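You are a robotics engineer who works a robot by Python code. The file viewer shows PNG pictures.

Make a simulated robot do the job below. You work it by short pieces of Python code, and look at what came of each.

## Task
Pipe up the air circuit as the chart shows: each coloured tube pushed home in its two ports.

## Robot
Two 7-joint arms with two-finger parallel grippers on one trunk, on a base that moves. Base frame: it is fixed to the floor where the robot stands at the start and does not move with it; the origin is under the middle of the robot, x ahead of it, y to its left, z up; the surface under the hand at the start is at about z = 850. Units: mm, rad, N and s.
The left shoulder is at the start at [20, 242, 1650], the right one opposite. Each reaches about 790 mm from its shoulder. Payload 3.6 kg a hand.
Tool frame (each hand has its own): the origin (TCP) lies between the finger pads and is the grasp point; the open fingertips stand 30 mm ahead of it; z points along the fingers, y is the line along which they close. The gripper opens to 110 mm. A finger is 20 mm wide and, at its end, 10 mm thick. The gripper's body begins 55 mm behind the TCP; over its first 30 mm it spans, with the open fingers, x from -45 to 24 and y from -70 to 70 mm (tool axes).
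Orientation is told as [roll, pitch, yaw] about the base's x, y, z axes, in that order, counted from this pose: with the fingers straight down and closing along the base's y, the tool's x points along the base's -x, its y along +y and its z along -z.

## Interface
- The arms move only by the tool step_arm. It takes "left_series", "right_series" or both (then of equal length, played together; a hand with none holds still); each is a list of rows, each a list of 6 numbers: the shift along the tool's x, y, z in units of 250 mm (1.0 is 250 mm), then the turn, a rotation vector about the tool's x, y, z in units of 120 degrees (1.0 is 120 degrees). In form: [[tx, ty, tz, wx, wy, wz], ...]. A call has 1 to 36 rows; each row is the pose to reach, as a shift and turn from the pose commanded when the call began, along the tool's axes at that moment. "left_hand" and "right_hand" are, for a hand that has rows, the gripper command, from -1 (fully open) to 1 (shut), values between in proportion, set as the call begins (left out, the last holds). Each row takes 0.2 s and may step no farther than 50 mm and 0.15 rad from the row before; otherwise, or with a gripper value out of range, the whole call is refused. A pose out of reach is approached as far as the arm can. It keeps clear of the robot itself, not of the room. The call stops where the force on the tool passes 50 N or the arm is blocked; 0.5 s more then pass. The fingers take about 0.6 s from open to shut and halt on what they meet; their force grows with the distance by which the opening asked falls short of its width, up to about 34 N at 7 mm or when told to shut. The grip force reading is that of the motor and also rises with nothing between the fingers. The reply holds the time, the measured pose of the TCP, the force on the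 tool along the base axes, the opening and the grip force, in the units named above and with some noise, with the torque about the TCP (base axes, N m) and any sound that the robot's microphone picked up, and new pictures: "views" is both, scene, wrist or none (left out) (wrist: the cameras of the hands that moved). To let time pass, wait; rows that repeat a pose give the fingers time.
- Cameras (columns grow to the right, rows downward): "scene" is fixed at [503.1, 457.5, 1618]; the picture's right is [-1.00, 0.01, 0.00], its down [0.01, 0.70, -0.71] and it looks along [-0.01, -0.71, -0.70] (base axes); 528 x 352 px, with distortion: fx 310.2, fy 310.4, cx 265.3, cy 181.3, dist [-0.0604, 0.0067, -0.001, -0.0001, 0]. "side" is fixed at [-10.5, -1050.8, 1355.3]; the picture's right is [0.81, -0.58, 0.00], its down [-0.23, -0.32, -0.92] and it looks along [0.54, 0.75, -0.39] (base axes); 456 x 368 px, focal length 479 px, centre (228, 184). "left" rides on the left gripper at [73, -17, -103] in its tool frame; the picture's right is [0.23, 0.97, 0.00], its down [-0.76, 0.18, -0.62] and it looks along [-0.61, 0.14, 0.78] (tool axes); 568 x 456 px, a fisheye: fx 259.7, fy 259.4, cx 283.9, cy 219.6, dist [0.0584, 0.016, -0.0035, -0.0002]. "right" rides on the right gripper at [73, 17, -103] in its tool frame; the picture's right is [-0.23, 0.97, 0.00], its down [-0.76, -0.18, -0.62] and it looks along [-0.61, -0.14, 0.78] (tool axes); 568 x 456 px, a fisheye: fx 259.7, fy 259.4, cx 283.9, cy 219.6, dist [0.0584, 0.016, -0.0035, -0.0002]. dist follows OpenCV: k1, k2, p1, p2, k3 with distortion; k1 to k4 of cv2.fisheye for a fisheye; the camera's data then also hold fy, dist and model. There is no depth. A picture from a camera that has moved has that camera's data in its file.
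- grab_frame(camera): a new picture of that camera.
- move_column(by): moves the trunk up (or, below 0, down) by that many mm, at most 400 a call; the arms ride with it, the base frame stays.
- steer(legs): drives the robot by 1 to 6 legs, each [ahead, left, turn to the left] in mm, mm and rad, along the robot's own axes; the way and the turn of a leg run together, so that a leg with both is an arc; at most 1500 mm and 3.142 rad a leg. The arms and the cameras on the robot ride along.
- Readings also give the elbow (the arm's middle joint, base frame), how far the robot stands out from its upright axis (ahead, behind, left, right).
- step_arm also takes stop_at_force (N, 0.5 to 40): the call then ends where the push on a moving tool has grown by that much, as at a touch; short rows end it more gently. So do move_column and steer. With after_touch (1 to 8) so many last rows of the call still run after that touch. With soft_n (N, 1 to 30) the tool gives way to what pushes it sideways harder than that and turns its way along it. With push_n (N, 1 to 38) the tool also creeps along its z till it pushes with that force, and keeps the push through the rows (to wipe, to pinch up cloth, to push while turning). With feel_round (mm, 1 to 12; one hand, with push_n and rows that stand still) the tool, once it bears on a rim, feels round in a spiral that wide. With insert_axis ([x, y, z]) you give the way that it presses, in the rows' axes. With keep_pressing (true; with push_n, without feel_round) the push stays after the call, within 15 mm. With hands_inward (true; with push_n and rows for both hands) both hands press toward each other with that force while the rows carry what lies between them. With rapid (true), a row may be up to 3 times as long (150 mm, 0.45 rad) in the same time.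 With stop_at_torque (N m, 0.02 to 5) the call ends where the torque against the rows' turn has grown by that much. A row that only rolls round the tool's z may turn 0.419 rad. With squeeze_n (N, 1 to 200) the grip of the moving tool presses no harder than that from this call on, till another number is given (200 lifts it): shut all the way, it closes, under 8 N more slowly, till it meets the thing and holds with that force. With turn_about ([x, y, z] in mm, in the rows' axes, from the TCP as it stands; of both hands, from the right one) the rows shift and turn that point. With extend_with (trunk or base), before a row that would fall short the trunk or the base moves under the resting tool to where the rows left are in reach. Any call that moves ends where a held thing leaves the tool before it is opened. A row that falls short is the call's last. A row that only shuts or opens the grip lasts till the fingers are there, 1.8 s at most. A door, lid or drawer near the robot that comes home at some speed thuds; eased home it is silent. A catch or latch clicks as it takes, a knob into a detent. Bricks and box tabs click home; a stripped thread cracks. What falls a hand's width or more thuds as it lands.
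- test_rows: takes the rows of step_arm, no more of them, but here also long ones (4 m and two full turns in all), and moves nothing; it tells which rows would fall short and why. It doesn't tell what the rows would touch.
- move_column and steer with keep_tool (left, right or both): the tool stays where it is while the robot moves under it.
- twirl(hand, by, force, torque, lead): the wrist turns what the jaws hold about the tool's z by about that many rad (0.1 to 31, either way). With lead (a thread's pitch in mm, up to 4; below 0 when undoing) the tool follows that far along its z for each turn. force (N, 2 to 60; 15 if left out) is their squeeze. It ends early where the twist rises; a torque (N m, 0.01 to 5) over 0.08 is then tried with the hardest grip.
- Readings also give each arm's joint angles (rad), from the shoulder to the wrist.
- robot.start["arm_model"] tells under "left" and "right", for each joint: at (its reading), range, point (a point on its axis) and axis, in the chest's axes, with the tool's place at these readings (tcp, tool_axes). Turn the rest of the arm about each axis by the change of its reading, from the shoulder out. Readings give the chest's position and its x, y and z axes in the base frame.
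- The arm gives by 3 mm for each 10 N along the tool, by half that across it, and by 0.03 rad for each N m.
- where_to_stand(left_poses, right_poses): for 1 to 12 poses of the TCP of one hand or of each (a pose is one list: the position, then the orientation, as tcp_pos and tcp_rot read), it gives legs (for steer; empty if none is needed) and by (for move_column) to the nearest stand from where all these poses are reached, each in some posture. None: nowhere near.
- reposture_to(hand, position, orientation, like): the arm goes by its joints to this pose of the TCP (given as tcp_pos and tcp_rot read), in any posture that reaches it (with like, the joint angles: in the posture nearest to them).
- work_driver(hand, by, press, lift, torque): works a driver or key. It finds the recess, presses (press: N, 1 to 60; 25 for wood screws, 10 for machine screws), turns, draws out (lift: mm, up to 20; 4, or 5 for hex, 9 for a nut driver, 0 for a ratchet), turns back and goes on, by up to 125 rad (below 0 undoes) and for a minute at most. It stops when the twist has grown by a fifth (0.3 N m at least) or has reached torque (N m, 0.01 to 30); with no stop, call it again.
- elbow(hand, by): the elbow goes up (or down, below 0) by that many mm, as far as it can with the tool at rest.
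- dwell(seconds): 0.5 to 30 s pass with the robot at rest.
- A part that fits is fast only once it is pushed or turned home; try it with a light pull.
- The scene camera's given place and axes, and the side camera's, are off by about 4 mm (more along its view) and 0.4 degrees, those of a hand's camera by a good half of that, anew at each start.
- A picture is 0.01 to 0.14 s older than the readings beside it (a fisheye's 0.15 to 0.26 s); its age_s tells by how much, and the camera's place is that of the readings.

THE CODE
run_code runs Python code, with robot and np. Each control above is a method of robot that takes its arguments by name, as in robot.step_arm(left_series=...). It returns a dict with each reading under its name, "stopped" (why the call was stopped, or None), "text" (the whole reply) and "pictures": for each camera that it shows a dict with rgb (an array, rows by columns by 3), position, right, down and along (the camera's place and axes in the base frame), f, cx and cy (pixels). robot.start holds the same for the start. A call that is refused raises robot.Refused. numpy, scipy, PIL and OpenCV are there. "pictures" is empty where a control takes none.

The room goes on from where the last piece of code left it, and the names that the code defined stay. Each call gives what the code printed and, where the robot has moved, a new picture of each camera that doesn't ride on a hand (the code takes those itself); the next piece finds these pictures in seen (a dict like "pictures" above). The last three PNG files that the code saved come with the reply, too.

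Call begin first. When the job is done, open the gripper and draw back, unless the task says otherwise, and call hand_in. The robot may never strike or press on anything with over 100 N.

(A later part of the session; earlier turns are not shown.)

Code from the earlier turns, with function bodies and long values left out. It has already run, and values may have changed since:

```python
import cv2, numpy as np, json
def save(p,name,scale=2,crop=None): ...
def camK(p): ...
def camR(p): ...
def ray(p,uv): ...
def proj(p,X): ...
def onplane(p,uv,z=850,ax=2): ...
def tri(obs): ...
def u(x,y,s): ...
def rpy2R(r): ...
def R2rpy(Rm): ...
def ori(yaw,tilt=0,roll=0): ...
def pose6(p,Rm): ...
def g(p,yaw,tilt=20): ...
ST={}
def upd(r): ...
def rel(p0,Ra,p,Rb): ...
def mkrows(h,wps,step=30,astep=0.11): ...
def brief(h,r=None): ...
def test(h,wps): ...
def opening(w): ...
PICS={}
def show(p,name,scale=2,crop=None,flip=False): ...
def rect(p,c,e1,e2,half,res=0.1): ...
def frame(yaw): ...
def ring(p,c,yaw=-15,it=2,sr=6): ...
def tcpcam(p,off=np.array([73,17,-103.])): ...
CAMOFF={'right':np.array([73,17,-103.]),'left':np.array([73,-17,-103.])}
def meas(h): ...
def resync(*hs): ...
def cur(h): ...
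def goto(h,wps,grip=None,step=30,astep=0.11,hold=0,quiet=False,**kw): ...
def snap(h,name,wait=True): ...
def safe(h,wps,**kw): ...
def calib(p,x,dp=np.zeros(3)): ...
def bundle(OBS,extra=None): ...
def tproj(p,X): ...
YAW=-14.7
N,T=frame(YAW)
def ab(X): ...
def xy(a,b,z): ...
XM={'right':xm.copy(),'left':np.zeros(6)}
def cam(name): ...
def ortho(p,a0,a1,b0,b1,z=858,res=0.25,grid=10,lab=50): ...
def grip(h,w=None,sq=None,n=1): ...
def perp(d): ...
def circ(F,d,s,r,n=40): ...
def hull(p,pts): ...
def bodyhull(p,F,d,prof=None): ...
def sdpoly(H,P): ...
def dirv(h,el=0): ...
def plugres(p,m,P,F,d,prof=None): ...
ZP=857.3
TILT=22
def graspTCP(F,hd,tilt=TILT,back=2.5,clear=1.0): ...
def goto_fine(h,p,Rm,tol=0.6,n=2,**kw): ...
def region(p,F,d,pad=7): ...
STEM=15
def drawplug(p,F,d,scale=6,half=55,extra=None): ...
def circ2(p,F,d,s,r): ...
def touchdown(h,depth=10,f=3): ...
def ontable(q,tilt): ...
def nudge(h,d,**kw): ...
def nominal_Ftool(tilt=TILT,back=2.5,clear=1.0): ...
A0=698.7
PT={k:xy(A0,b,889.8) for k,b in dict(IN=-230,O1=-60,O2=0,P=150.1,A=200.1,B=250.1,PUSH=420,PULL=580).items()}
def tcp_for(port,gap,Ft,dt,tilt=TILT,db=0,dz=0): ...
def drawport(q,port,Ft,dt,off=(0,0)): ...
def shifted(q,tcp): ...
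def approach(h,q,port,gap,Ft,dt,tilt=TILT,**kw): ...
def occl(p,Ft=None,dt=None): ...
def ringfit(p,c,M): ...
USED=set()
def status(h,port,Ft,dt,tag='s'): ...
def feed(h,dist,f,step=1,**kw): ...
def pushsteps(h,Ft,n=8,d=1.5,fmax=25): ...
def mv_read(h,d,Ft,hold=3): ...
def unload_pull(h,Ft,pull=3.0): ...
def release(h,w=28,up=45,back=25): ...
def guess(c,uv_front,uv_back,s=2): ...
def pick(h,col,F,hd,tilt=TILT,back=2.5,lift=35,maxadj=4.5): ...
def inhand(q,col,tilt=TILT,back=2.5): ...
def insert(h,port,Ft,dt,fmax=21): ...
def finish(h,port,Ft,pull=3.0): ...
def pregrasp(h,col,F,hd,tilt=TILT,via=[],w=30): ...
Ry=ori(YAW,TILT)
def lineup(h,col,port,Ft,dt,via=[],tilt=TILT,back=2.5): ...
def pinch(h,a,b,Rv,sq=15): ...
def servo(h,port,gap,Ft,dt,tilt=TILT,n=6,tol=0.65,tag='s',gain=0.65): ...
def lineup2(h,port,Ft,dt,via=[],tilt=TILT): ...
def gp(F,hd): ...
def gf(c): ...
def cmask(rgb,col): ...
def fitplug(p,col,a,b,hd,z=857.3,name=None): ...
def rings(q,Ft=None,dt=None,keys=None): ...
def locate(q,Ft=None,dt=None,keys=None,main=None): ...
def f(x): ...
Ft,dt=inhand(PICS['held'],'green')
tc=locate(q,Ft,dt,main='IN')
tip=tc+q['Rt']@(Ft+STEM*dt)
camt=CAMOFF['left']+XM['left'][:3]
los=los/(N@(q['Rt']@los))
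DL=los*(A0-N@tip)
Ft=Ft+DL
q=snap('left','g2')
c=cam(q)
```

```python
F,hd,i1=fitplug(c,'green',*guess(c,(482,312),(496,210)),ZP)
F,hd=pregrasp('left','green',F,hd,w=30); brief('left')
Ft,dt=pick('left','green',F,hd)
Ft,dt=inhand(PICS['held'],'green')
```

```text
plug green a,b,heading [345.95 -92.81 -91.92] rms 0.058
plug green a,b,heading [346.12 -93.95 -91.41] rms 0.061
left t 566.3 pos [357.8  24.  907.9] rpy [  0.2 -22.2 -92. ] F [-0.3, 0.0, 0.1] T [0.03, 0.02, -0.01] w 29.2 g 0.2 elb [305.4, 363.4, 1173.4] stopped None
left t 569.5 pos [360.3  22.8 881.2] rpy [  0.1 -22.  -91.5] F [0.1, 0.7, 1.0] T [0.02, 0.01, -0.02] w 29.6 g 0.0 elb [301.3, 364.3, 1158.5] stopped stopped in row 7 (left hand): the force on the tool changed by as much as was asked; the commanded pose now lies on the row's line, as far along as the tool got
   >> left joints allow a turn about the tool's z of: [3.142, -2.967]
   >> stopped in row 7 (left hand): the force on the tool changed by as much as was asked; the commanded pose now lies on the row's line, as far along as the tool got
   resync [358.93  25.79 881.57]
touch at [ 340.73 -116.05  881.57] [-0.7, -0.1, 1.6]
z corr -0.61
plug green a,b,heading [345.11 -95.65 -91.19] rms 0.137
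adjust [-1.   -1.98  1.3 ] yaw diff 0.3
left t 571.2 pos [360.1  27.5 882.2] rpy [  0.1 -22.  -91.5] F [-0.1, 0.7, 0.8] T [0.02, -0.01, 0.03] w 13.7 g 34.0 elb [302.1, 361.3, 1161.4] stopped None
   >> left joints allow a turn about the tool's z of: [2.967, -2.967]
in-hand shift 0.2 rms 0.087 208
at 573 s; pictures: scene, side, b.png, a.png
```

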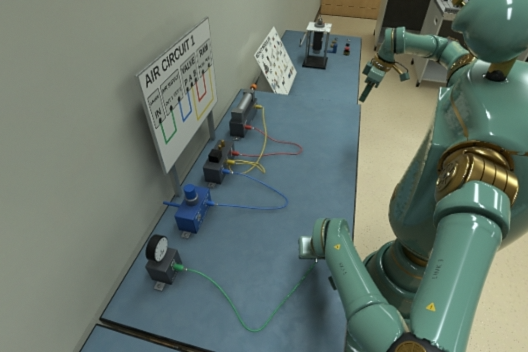

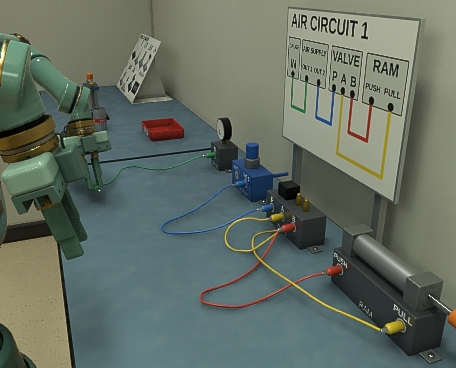

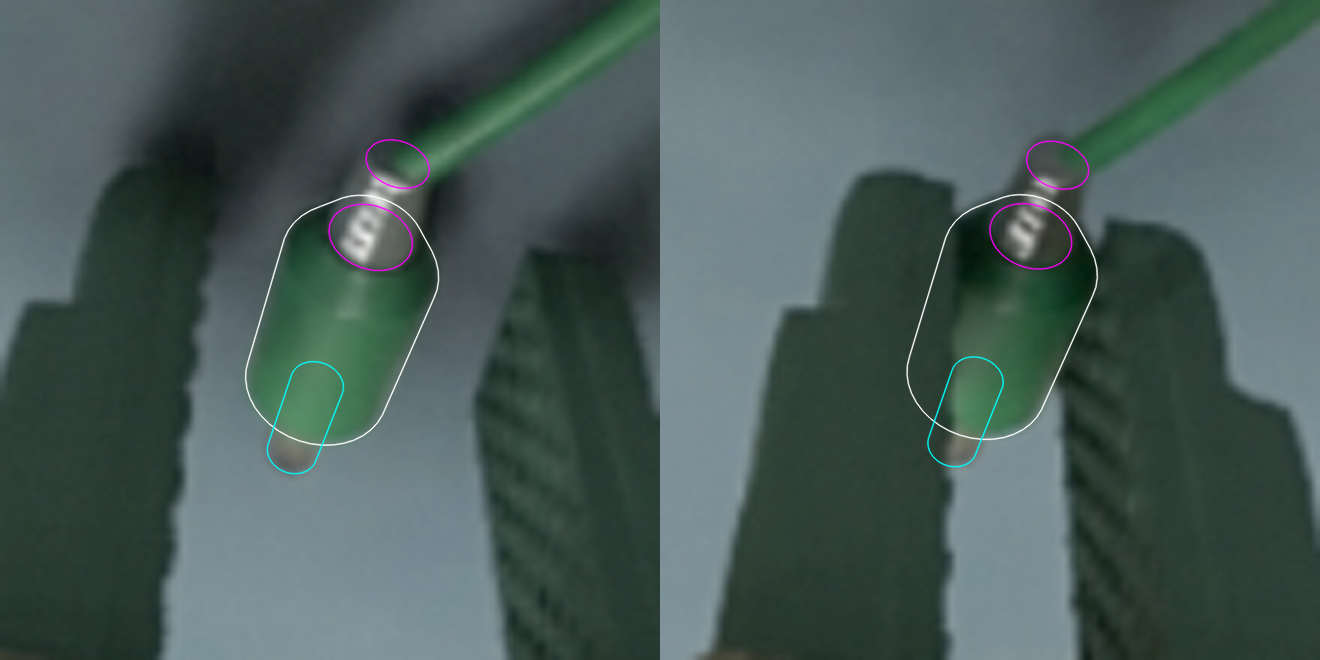

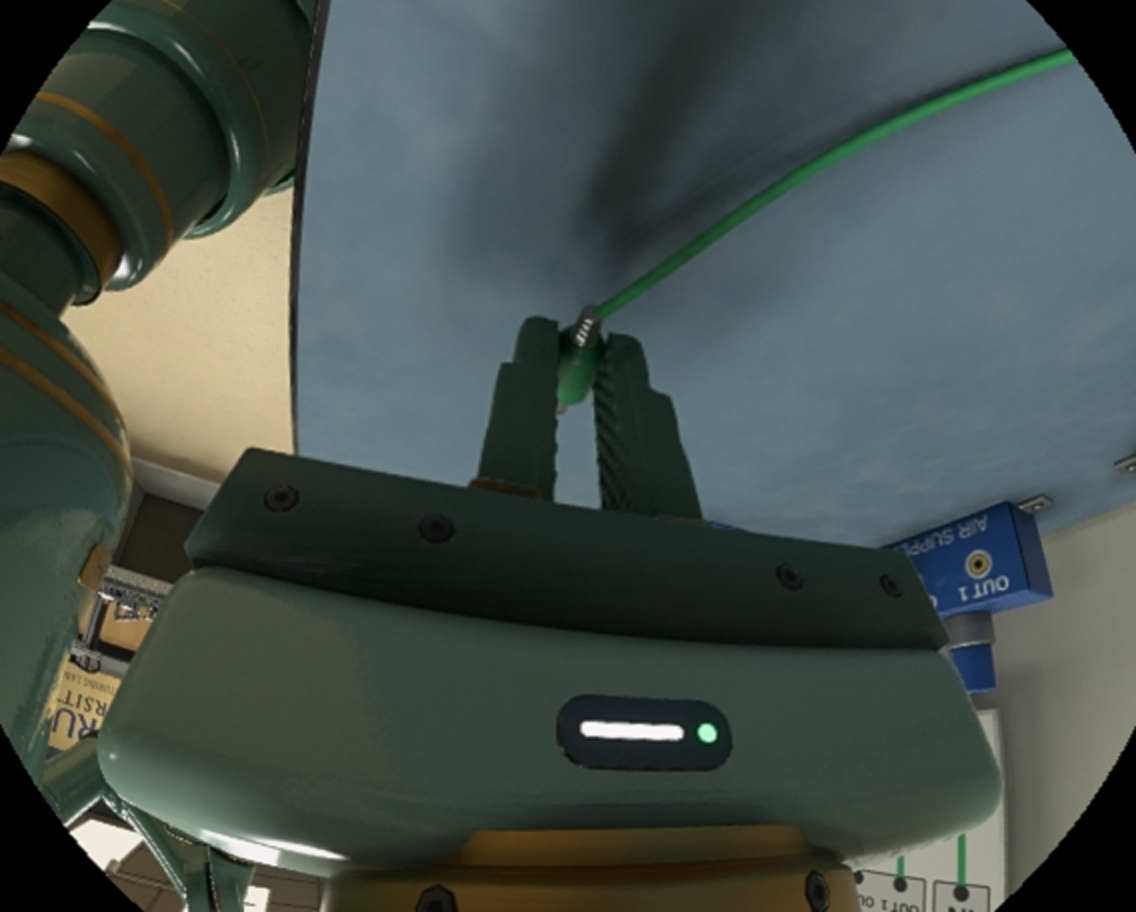

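```python
Ft=Ft+DL
def rings(q,Ft=None,dt=None,keys=None):
    p=cam(q); M=occl(p,Ft,dt); out={}
    for k in USED:
        F=PT[k]-N*0.5
        H=hull(p,np.vstack([circ(F,N,0,8.6),circ(F,N,22,8.6),circ(F,N,36,5)])); cv2.fillConvexPoly(M,np.round(H).astype(np.int32),1)
    for k in keys or PT:
        if np.linalg.norm(PT[k]-p['position'])>300: continue
        r=ringfit(p,PT[k],M)
        if r is not None: out[k]=r
    print('  rings',' | '.join('%s %s u%.2f v%.2f'%(k,*r) for k,r in out.items()))
    return {k:v for k,v in out.items() if k not in USED}
safe('left',[(xy(440,-105,935),ori(-65,TILT)),(xy(570,-75,930),Ry)],step=12,quiet=True)
safe('left',[tcp_for('O1',22,Ft,dt,db=6)],step=12,quiet=True)
q=snap('left','s0'); approach('left',q,'O1',5,Ft,dt)
q=servo('left','O1',3.5,Ft,dt,tol=0.55); brief('left')
save(drawport(q,'O1',Ft,dt),'b.png',1); save(q,'a.png')
print(test('left',[(cur('left')[0]+N*32,cur('left')[1])]))
```

```text
err [ 1.93 -1.18  1.97] [-0.16  0.22 -0.28]
   err [ 1.77 -2.75  2.12] [-0.16  0.22 -0.4 ]
  rings IN [0.82 0.22] u0.09 v0.43 | O1 [0.44 0.22] u0.07 v0.54 | O2 [0.99 1.01] u0.18 v0.43 | P [0.3  1.44] u0.11 v0.43
  correction a,b,z [-0.14 -0.41 -0.14] cost 0.1
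  tip now [678.77 -51.9  891.57] axis [ 1.    0.01 -0.  ]
  rings IN [-1.6   0.88] u0.06 v0.43 | O1 [-1.32  0.56] u0.04 v0.23 | O2 [-0.99  1.01] u0.24 v0.43 | P [-1.34  0.73] u0.32 v0.44
  correction a,b,z [ 0.39  1.26 -0.79] cost 0.3
tip [692.43 -60.56 888.98] error [2.77 0.56 0.82] axis [ 1. -0. -0.]
  rings IN [-2.19  0.36] u0.05 v0.44 | O1 [-1.45  0.22] u0.03 v0.22 | O2 [-1.   0.7] u0.19 v0.42 | P [-0.34  1.18] u0.19 v0.43
  correction a,b,z [ 0.58  1.37 -0.58] cost 0.0
tip [693.56 -60.8  889.79] error [1.64 0.8  0.01] axis [ 1. -0. -0.]
  rings IN [2.25 1.16] u0.14 v0.44 | O1 [-0.1   1.11] u0.04 v0.26 | O2 [-1.03  1.74] u0.20 v0.43 | P [-2.92  1.47] u0.36 v0.44
  correction a,b,z [-1.43  0.29 -0.19] cost 0.0
tip [695.74 -60.08 889.38] error [-0.54  0.08  0.42] axis [ 1. -0. -0.]
left t 584.2 pos [ 650.4 -109.2  915.1] rpy [  0.1 -21.9 -14.5] F [0.3, 0.6, 0.0] T [0.0, 0.01, 0.01] w 13.7 g 34.6 elb [401.1, 134.1, 1079.2] stopped None
every row is in reach
at 584 s; pictures: scene, side, b.png, a.png
```

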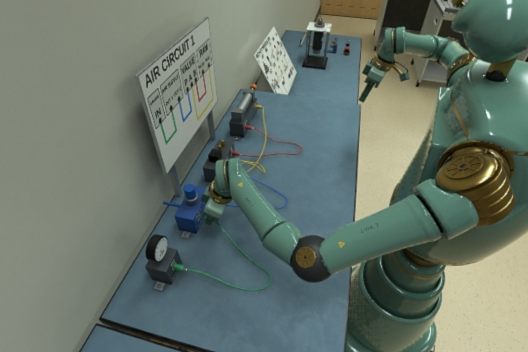

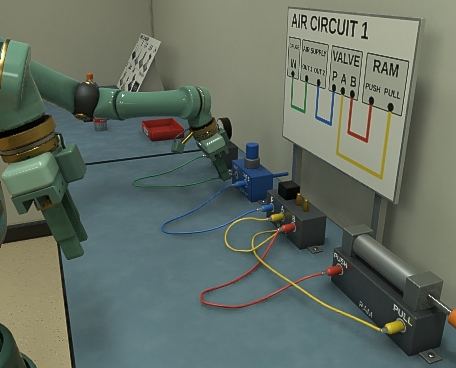

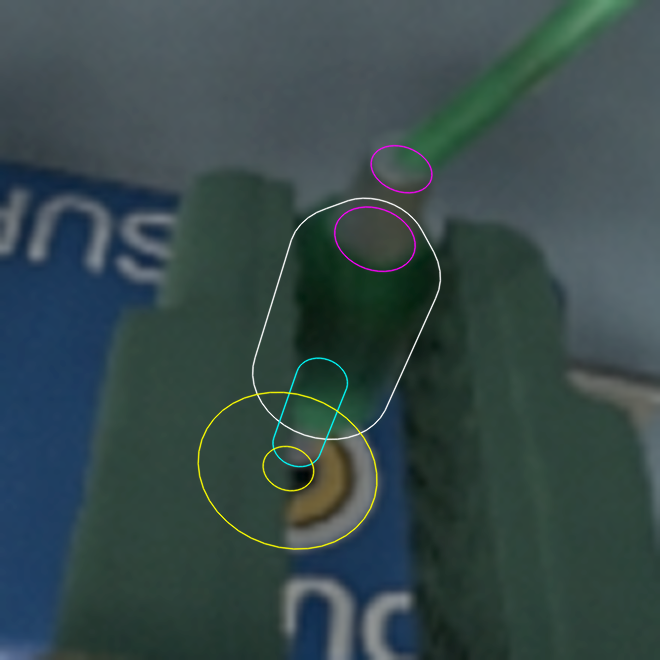

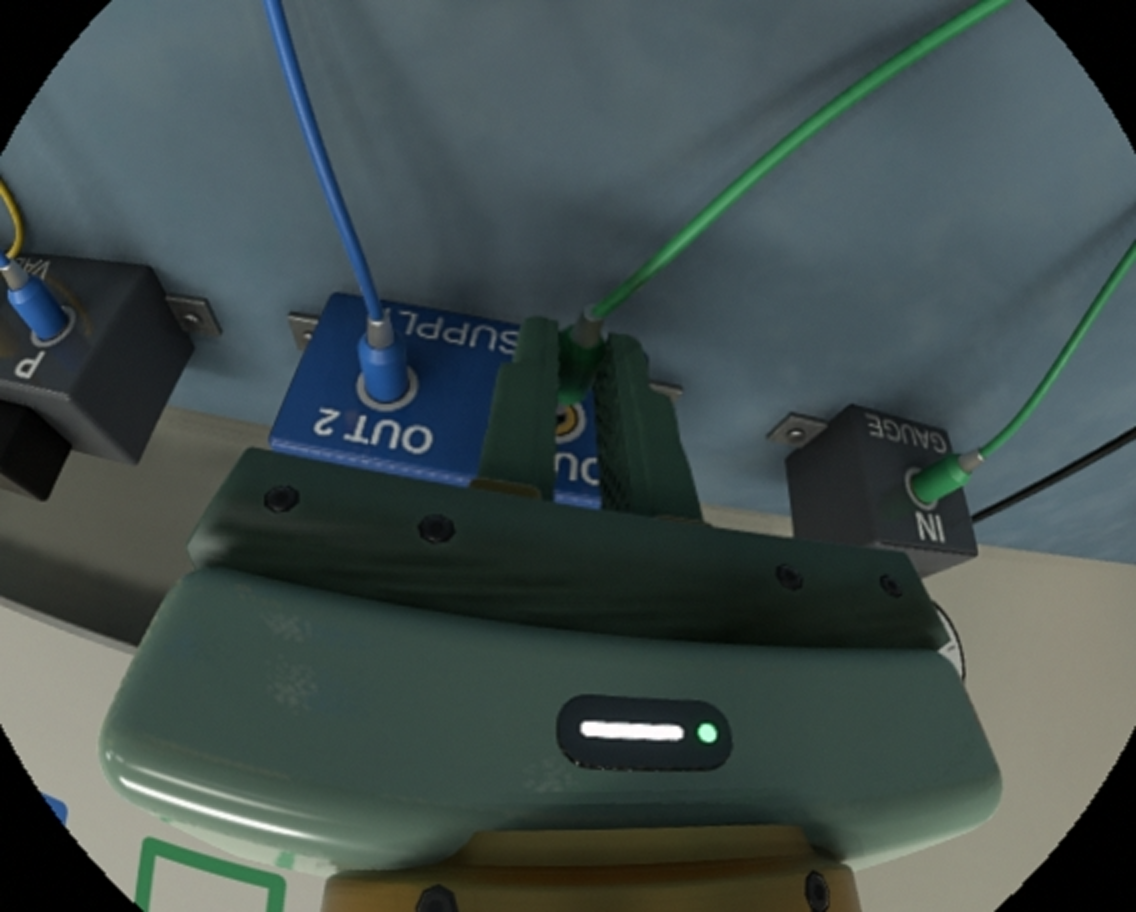

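```python
insert('left','O1',Ft,dt)
```

```text
left t 588.3 pos [ 663.1 -111.4  915.1] rpy [  0.5 -22.1 -14.2] F [-2.5, 4.1, 2.1] T [0.08, 0.0, 0.1] w 13.7 g 34.5 elb [407.2, 125.2, 1082.2] stopped stopped in row 18 (left hand): the force on the tool changed by as much as was asked; the commanded pose now lies on the row's line, as far along as the tool got
   >> left joints allow a turn about the tool's z of: [4.189, -2.793]
   >> stopped in row 18 (left hand): the force on the tool changed by as much as was asked; the commanded pose now lies on the row's line, as far along as the tool got
   resync [ 661.8  -111.65  916.4 ]
  rings IN [0.56 1.43] u0.08 v0.43 | O2 [-0.97  1.1 ] u0.21 v0.43
  correction a,b,z [0.01 0.05 0.  ] cost 0.0
front face [693.69 -60.76 890.4 ] gap to port face 5.0 force abz [-2.44 -2.98  0.9 ] T [0.08, 0.0, 0.08] w 13.7 reading [694.9  -61.29 889.1 ]
0 face(read) [694.86 -61.3  889.05] cam [693.03 -60.16 890.33] F [-7.54 -4.33  1.3 ] T [0.12, 0.08, 0.12] w 13.7 []
1 face(read) [695.08 -61.3  889.1 ] cam [692.11 -59.76 890.63] F [-10.26  -2.06   2.3 ] T [0.07, 0.13, 0.11] w 13.7 []
2 face(read) [694.89 -60.15 889.45] cam [693.22 -60.11 890.35] F [-12.36  -1.41   1.  ] T [0.09, 0.2, 0.08] w 13.7 []
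3 face(read) [697.4  -59.43 889.45] cam [695.95 -60.82 890.1 ] F [-9.12 -2.47  1.2 ] T [0.12, 0.2, 0.09] w 13.7 ['heard: snap']
4 face(read) [698.8  -59.56 888.75] cam [698.14 -60.63 891.19] F [-9.53 -1.64  1.2 ] T [0.05, 0.2, 0.07] w 13.7 []
5 face(read) [699.19 -59.41 888.83] cam [698.78 -60.22 890.24] F [-12.99  -3.     2.  ] T [0.11, 0.26, 0.06] w 13.7 []
6 face(read) [699.17 -59.4  888.88] cam [698.06 -59.35 890.31] F [-17.68  -4.36   1.6 ] T [0.17, 0.29, 0.09] w 13.7 []
7 face(read) [699.84 -59.57 889.48] cam [698.17 -60.14 890.41] F [-25.09  -3.03   1.1 ] T [0.18, 0.42, 0.05] w 13.7 []
  rings IN [0.01 0.01] u0.17 v0.43 | O2 [-0.11  0.6 ] u0.19 v0.44
  correction a,b,z [0. 0. 0.] cost 0.0
front face [697.92 -60.56 890.02] gap to port face 0.8 force abz [-25.63  -3.1    2.4 ] T [0.19, 0.44, 0.06] w 13.7 reading [699.75 -59.64 889.4 ]
at 598 s; pictures: scene, side, b.png
```

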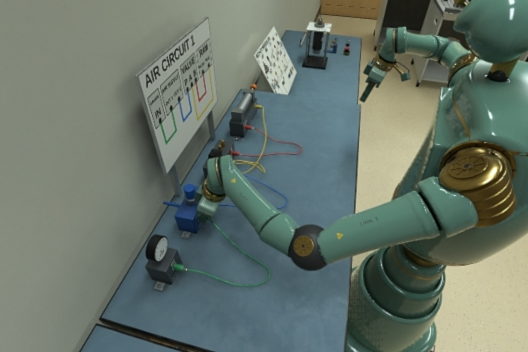

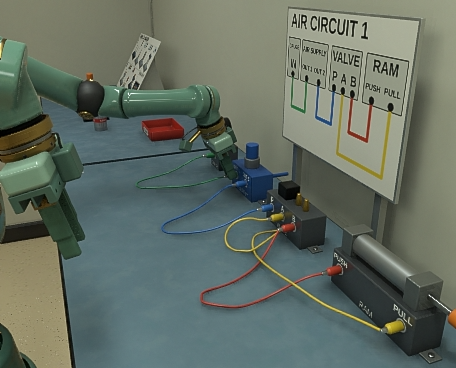

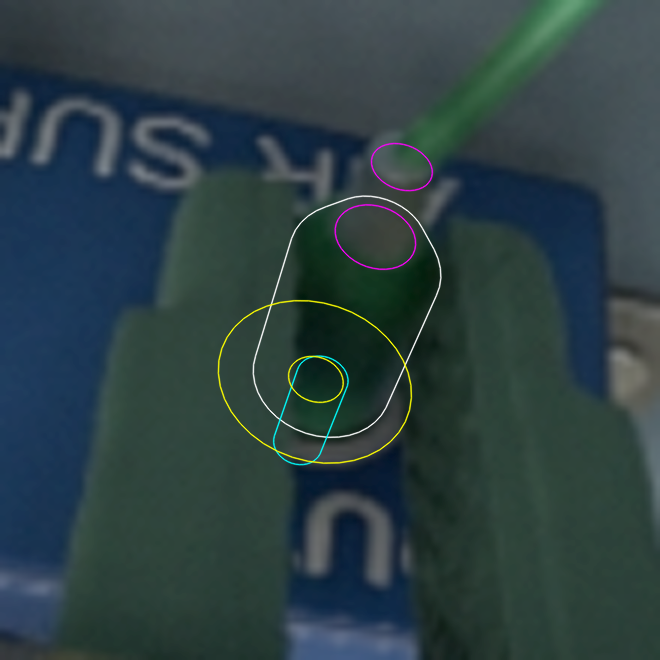

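```python
finish('left','O1',Ft); resync('left')
safe('left',[(xy(610,-70,985),Ry)],quiet=True)
safe('left',[(xy(630,-130,1000),ori(YAW-60,10))],grip=-1,quiet=True); q1=snap('left','f1')
t=test('left',[(xy(620,60,1000),ori(YAW-60,10)),(xy(615,170,990),ori(YAW-70,15))]); print(t)
safe('left',[(xy(620,60,1000),ori(YAW-60,10)),(xy(615,170,990),ori(YAW-70,15))],quiet=True); q2=snap('left','f2'); brief('left')
save(q1,'a.png'); save(q2,'b.png')
ims=[drawplug(cam(q),PT[k]-N*0.7,N,scale=7,half=24) for q,k in [(q1,'IN'),(q1,'O1'),(q1,'O2'),(q2,'P'),(q2,'A'),(q2,'B')]]
save(np.vstack([np.hstack(ims[:3]),np.hstack(ims[3:])]),'c.png',1)
```

```text
face(read) [699.83 -59.56 889.38] cam [698.67 -60.55 890.8 ] F [-13.29  -1.79   2.6 ] w 13.7 []
  face(read) [699.65 -59.7  889.35] cam [698.92 -60.21 890.29] F [1.55 0.01 1.6 ] w 13.7 []
  face(read) [699.63 -59.76 889.35] cam [698.29 -60.12 890.26] F [ 5.21 -0.23  1.8 ] w 13.7 []
  face(read) [699.61 -59.72 889.3 ] cam [698.39 -59.54 890.79] F [ 2.61 -0.69  2.  ] w 13.7 []
left t 603.5 pos [ 666.8 -114.   915.7] rpy [  0.5 -22.2 -14.3] F [-1.0, 0.0, 0.1] T [-0.01, -0.03, -0.02] w 28.2 g 0.0 elb [404.3, 120.7, 1081.0] stopped None
   >> left joints allow a turn about the tool's z of: [4.189, -2.793]
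every row is in reach
   err [-2.89 -0.7   4.9 ] [ 0.04  0.11 -0.07]
left t 612.6 pos [ 550.8 -322.7  995.1] rpy [ -0.1 -15.  -84.6] F [0.8, -0.5, 0.5] T [0.03, 0.0, 0.01] w 110.0 g 0.2 elb [400.6, -23.1, 1133.5] stopped None
at 613 s; pictures: scene, side, a.png, b.png, c.png
```

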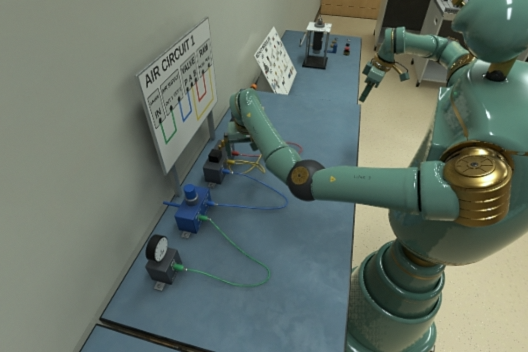

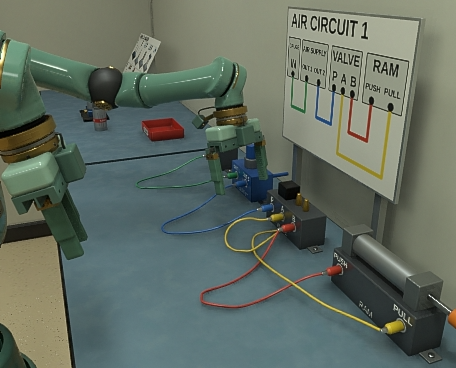

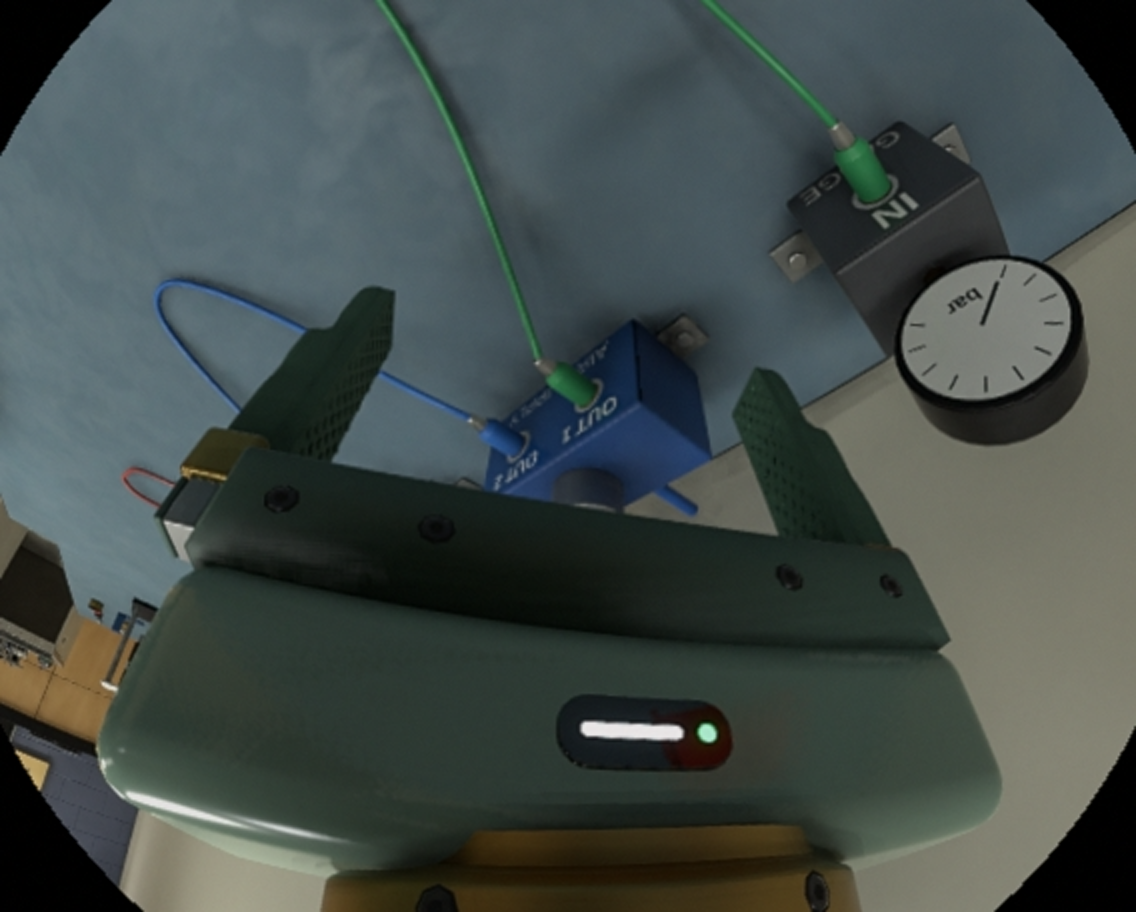

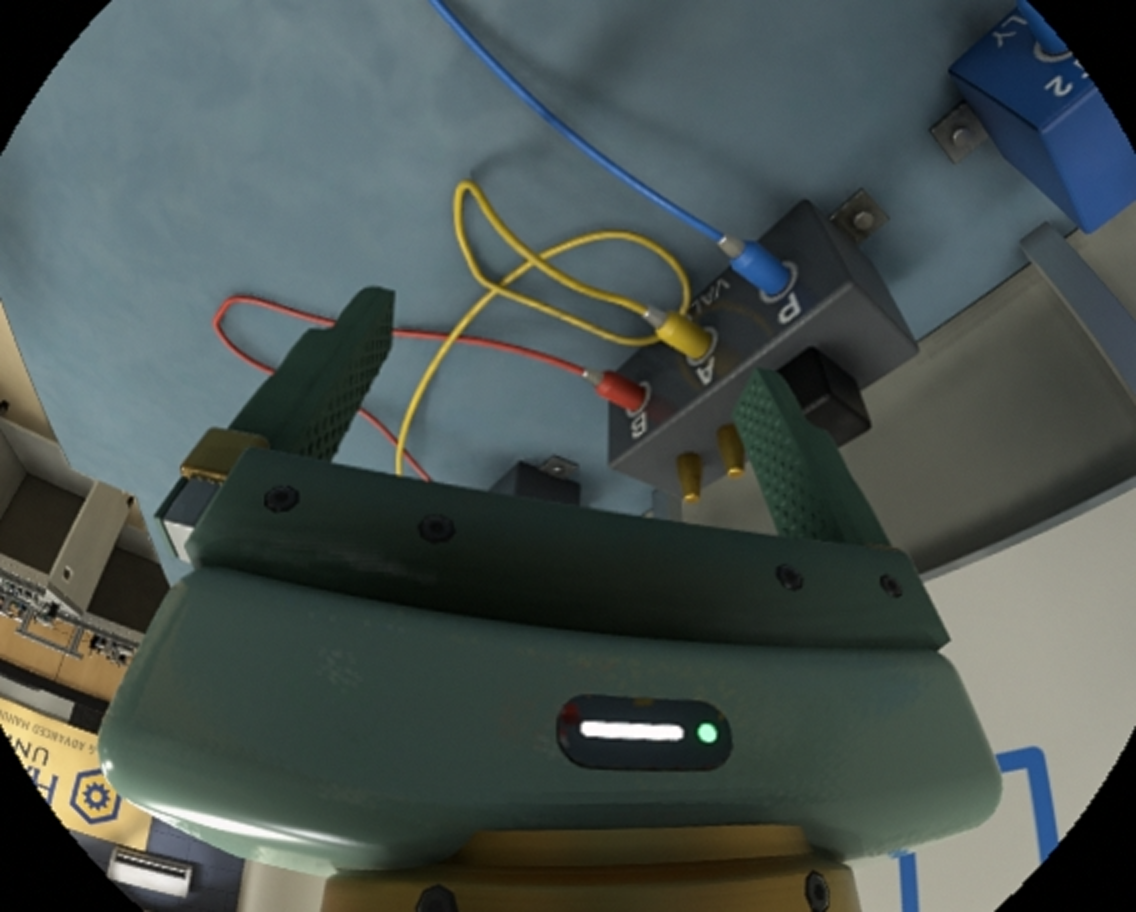

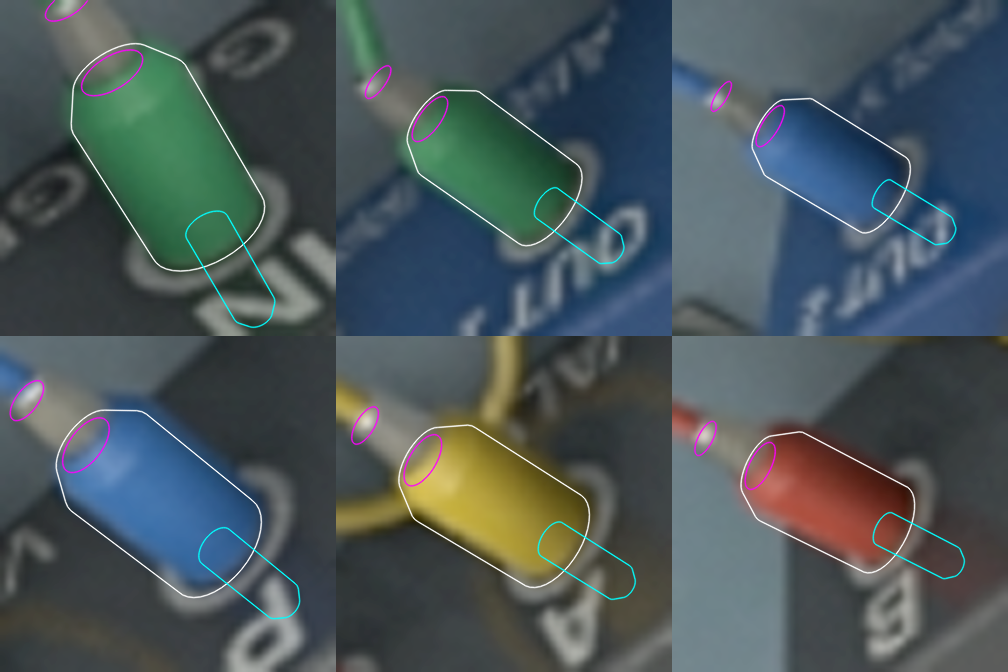

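```python
safe('left',[(xy(560,60,1050),ori(YAW-45,15)),(xy(430,-230,1090),ori(YAW-10,15))],quiet=True); brief('left')
grip('right',110,200,4)
upd(robot.dwell(seconds=3))
sd=gf('side'); save(sd,'a.png',4,(110,110,456,368)); save(gf('scene'),'b.png',3)
save(np.hstack([cv2.resize(sd['rgb'][245:295,310:370],None,fx=10,fy=10,interpolation=cv2.INTER_CUBIC),cv2.resize(sd['rgb'][300:350,365:425],None,fx=10,fy=10,interpolation=cv2.INTER_CUBIC)]),'c.png',1)
```

```text
left t 616.2 pos [ 476.4  113.8 1089.9] rpy [ -0.4 -15.2 -24.8] F [0.8, -1.3, -0.3] T [-0.01, -0.02, -0.01] w 110.0 g 0.1 elb [283.7, 381.7, 1267.7] stopped None
   >> left joints allow a turn about the tool's z of: [4.189, -1.745]
right t 617.5 pos [ 134.7 -522.1 1082.6] rpy [  0.1 -14.8 -27.1] F [-0.3, -0.6, -0.3] T [0.01, 0.01, -0.02] w 110.2 g 0.1 elb [-162.6, -622.5, 1190.8] stopped None
   >> right joints allow a turn about the tool's z of: [1.222, -5.061]
at 621 s; pictures: scene, side, a.png, b.png, c.png
```

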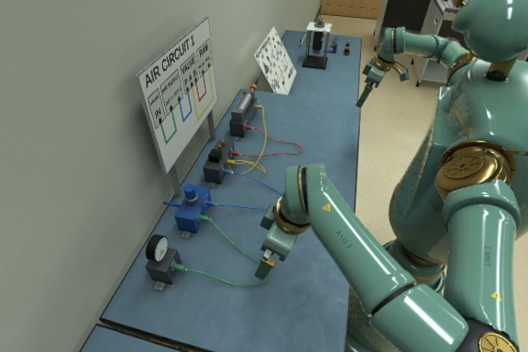

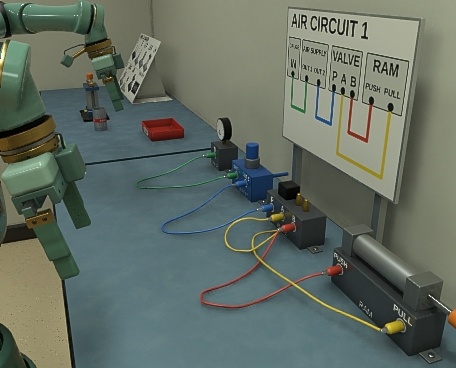

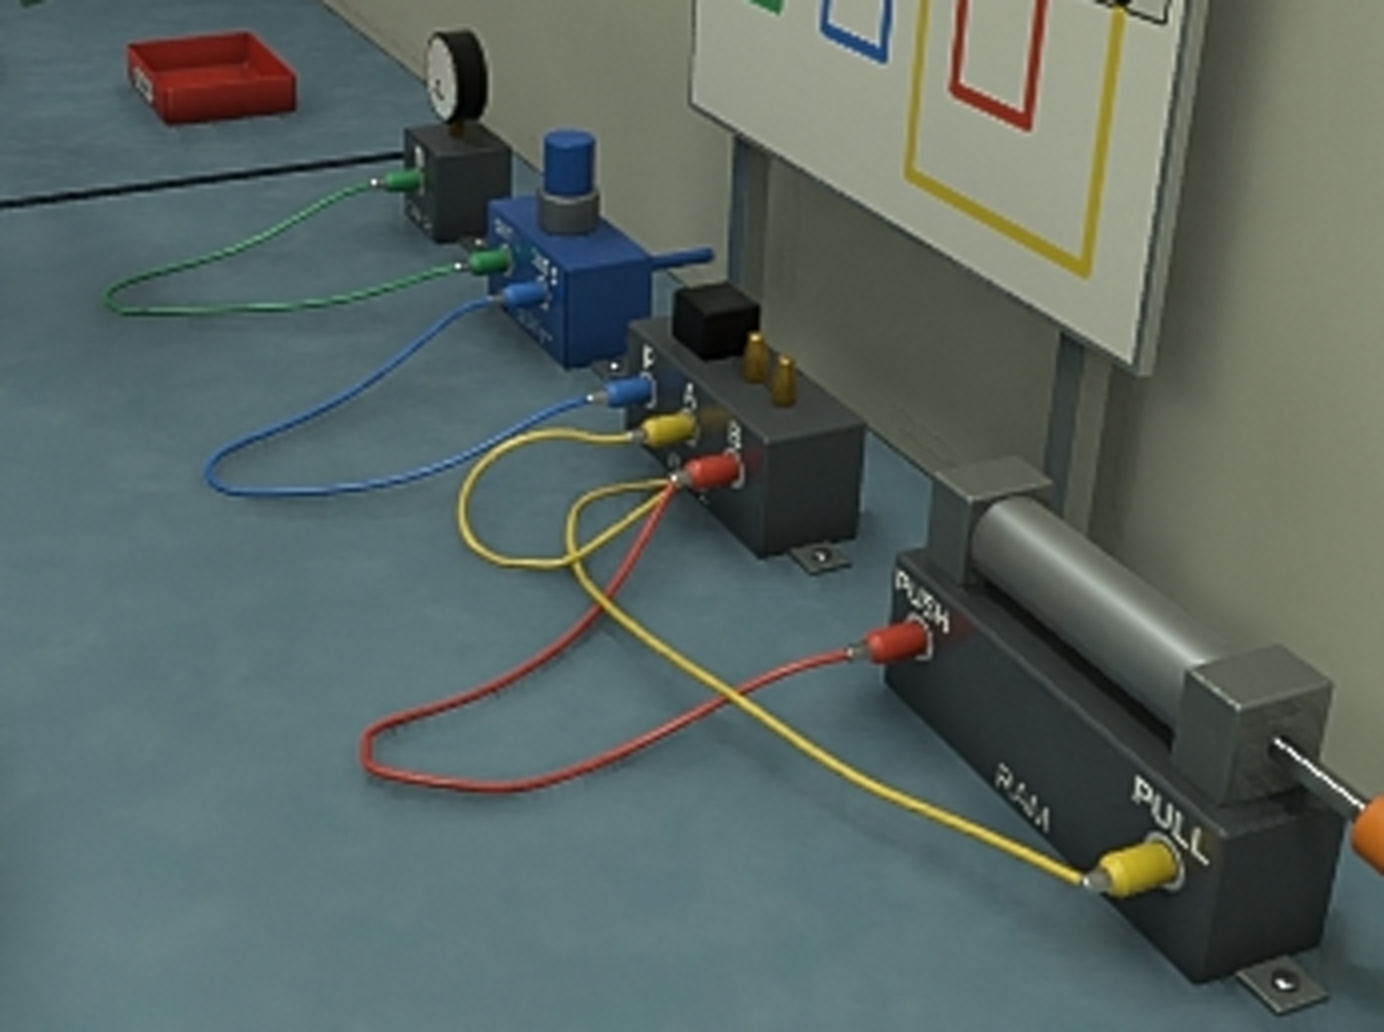

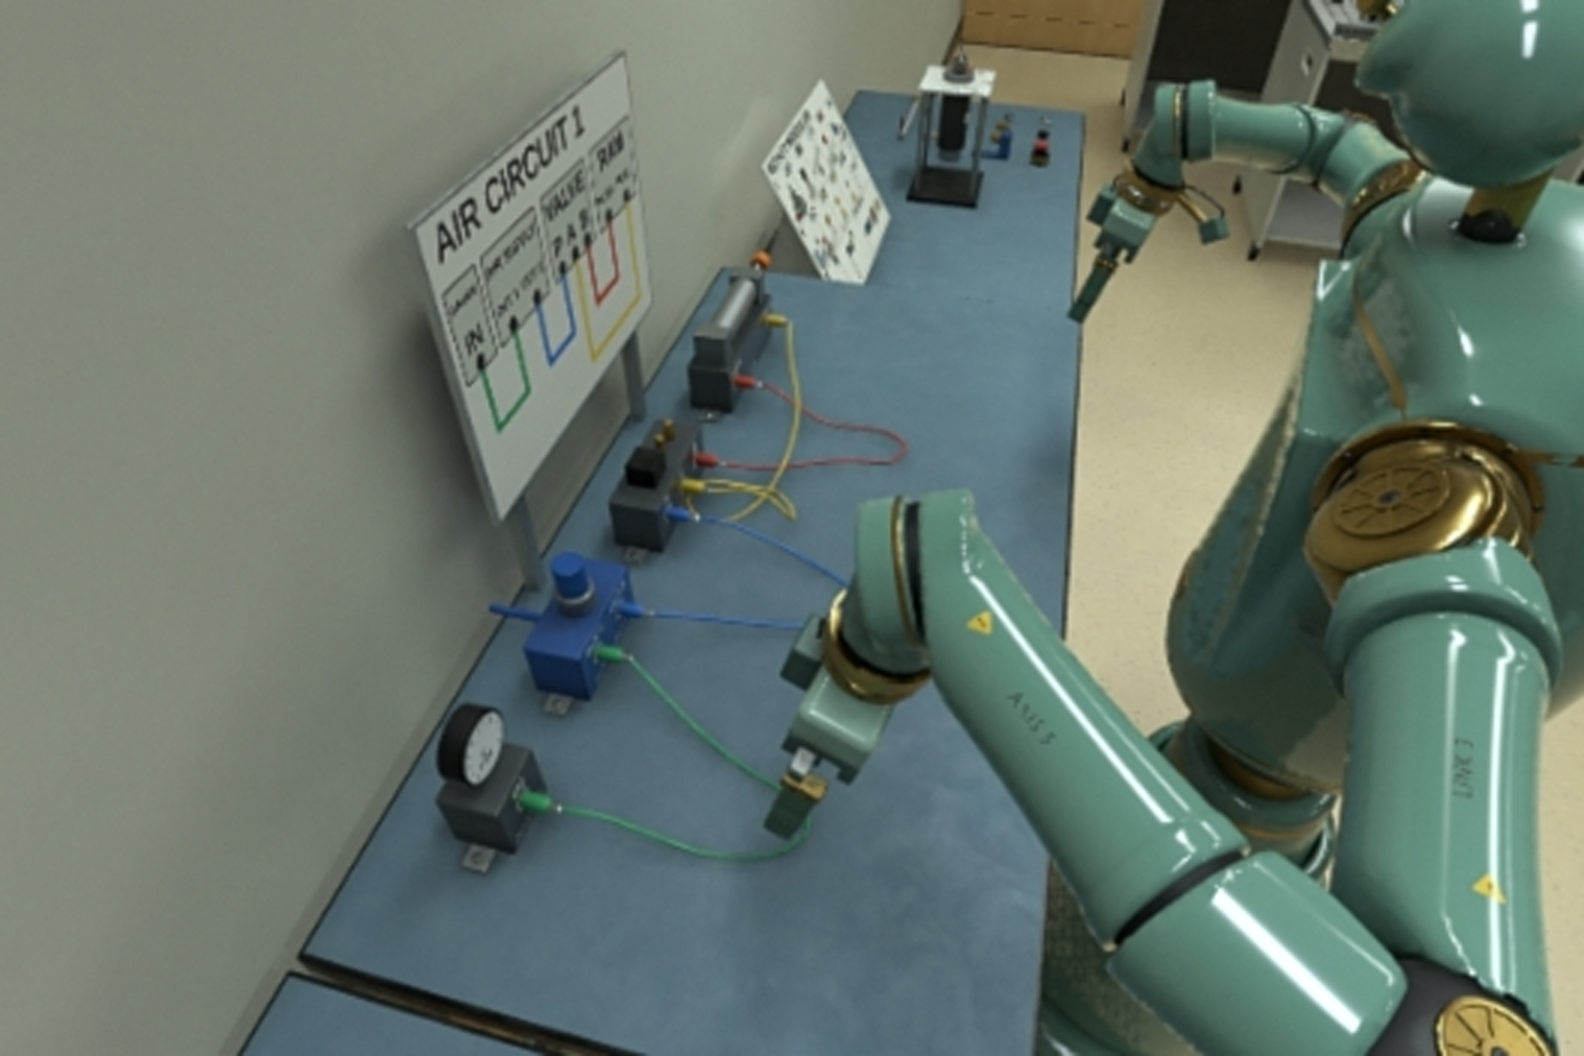

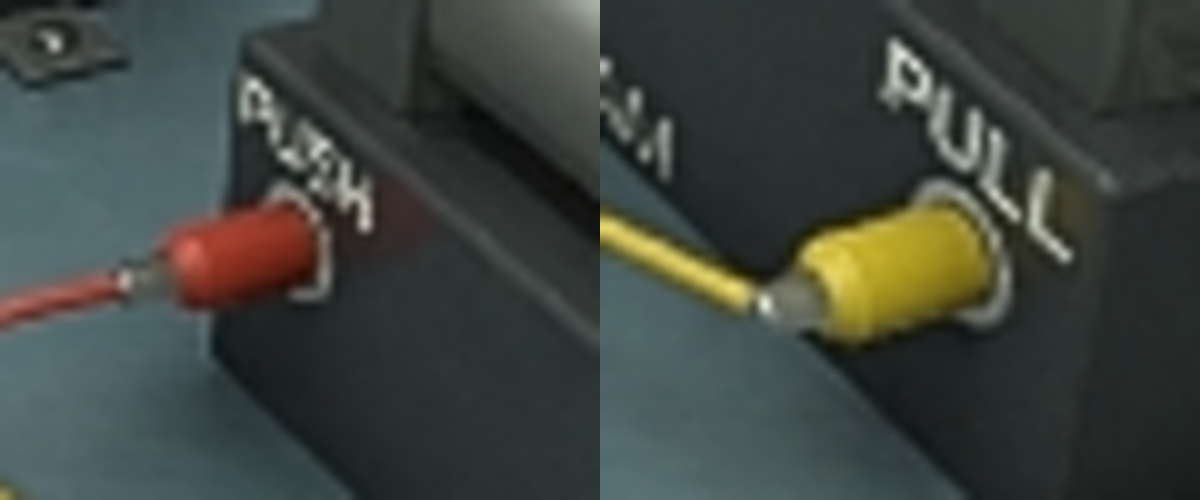

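Request:
hand_in()

```text
Handed in.
```

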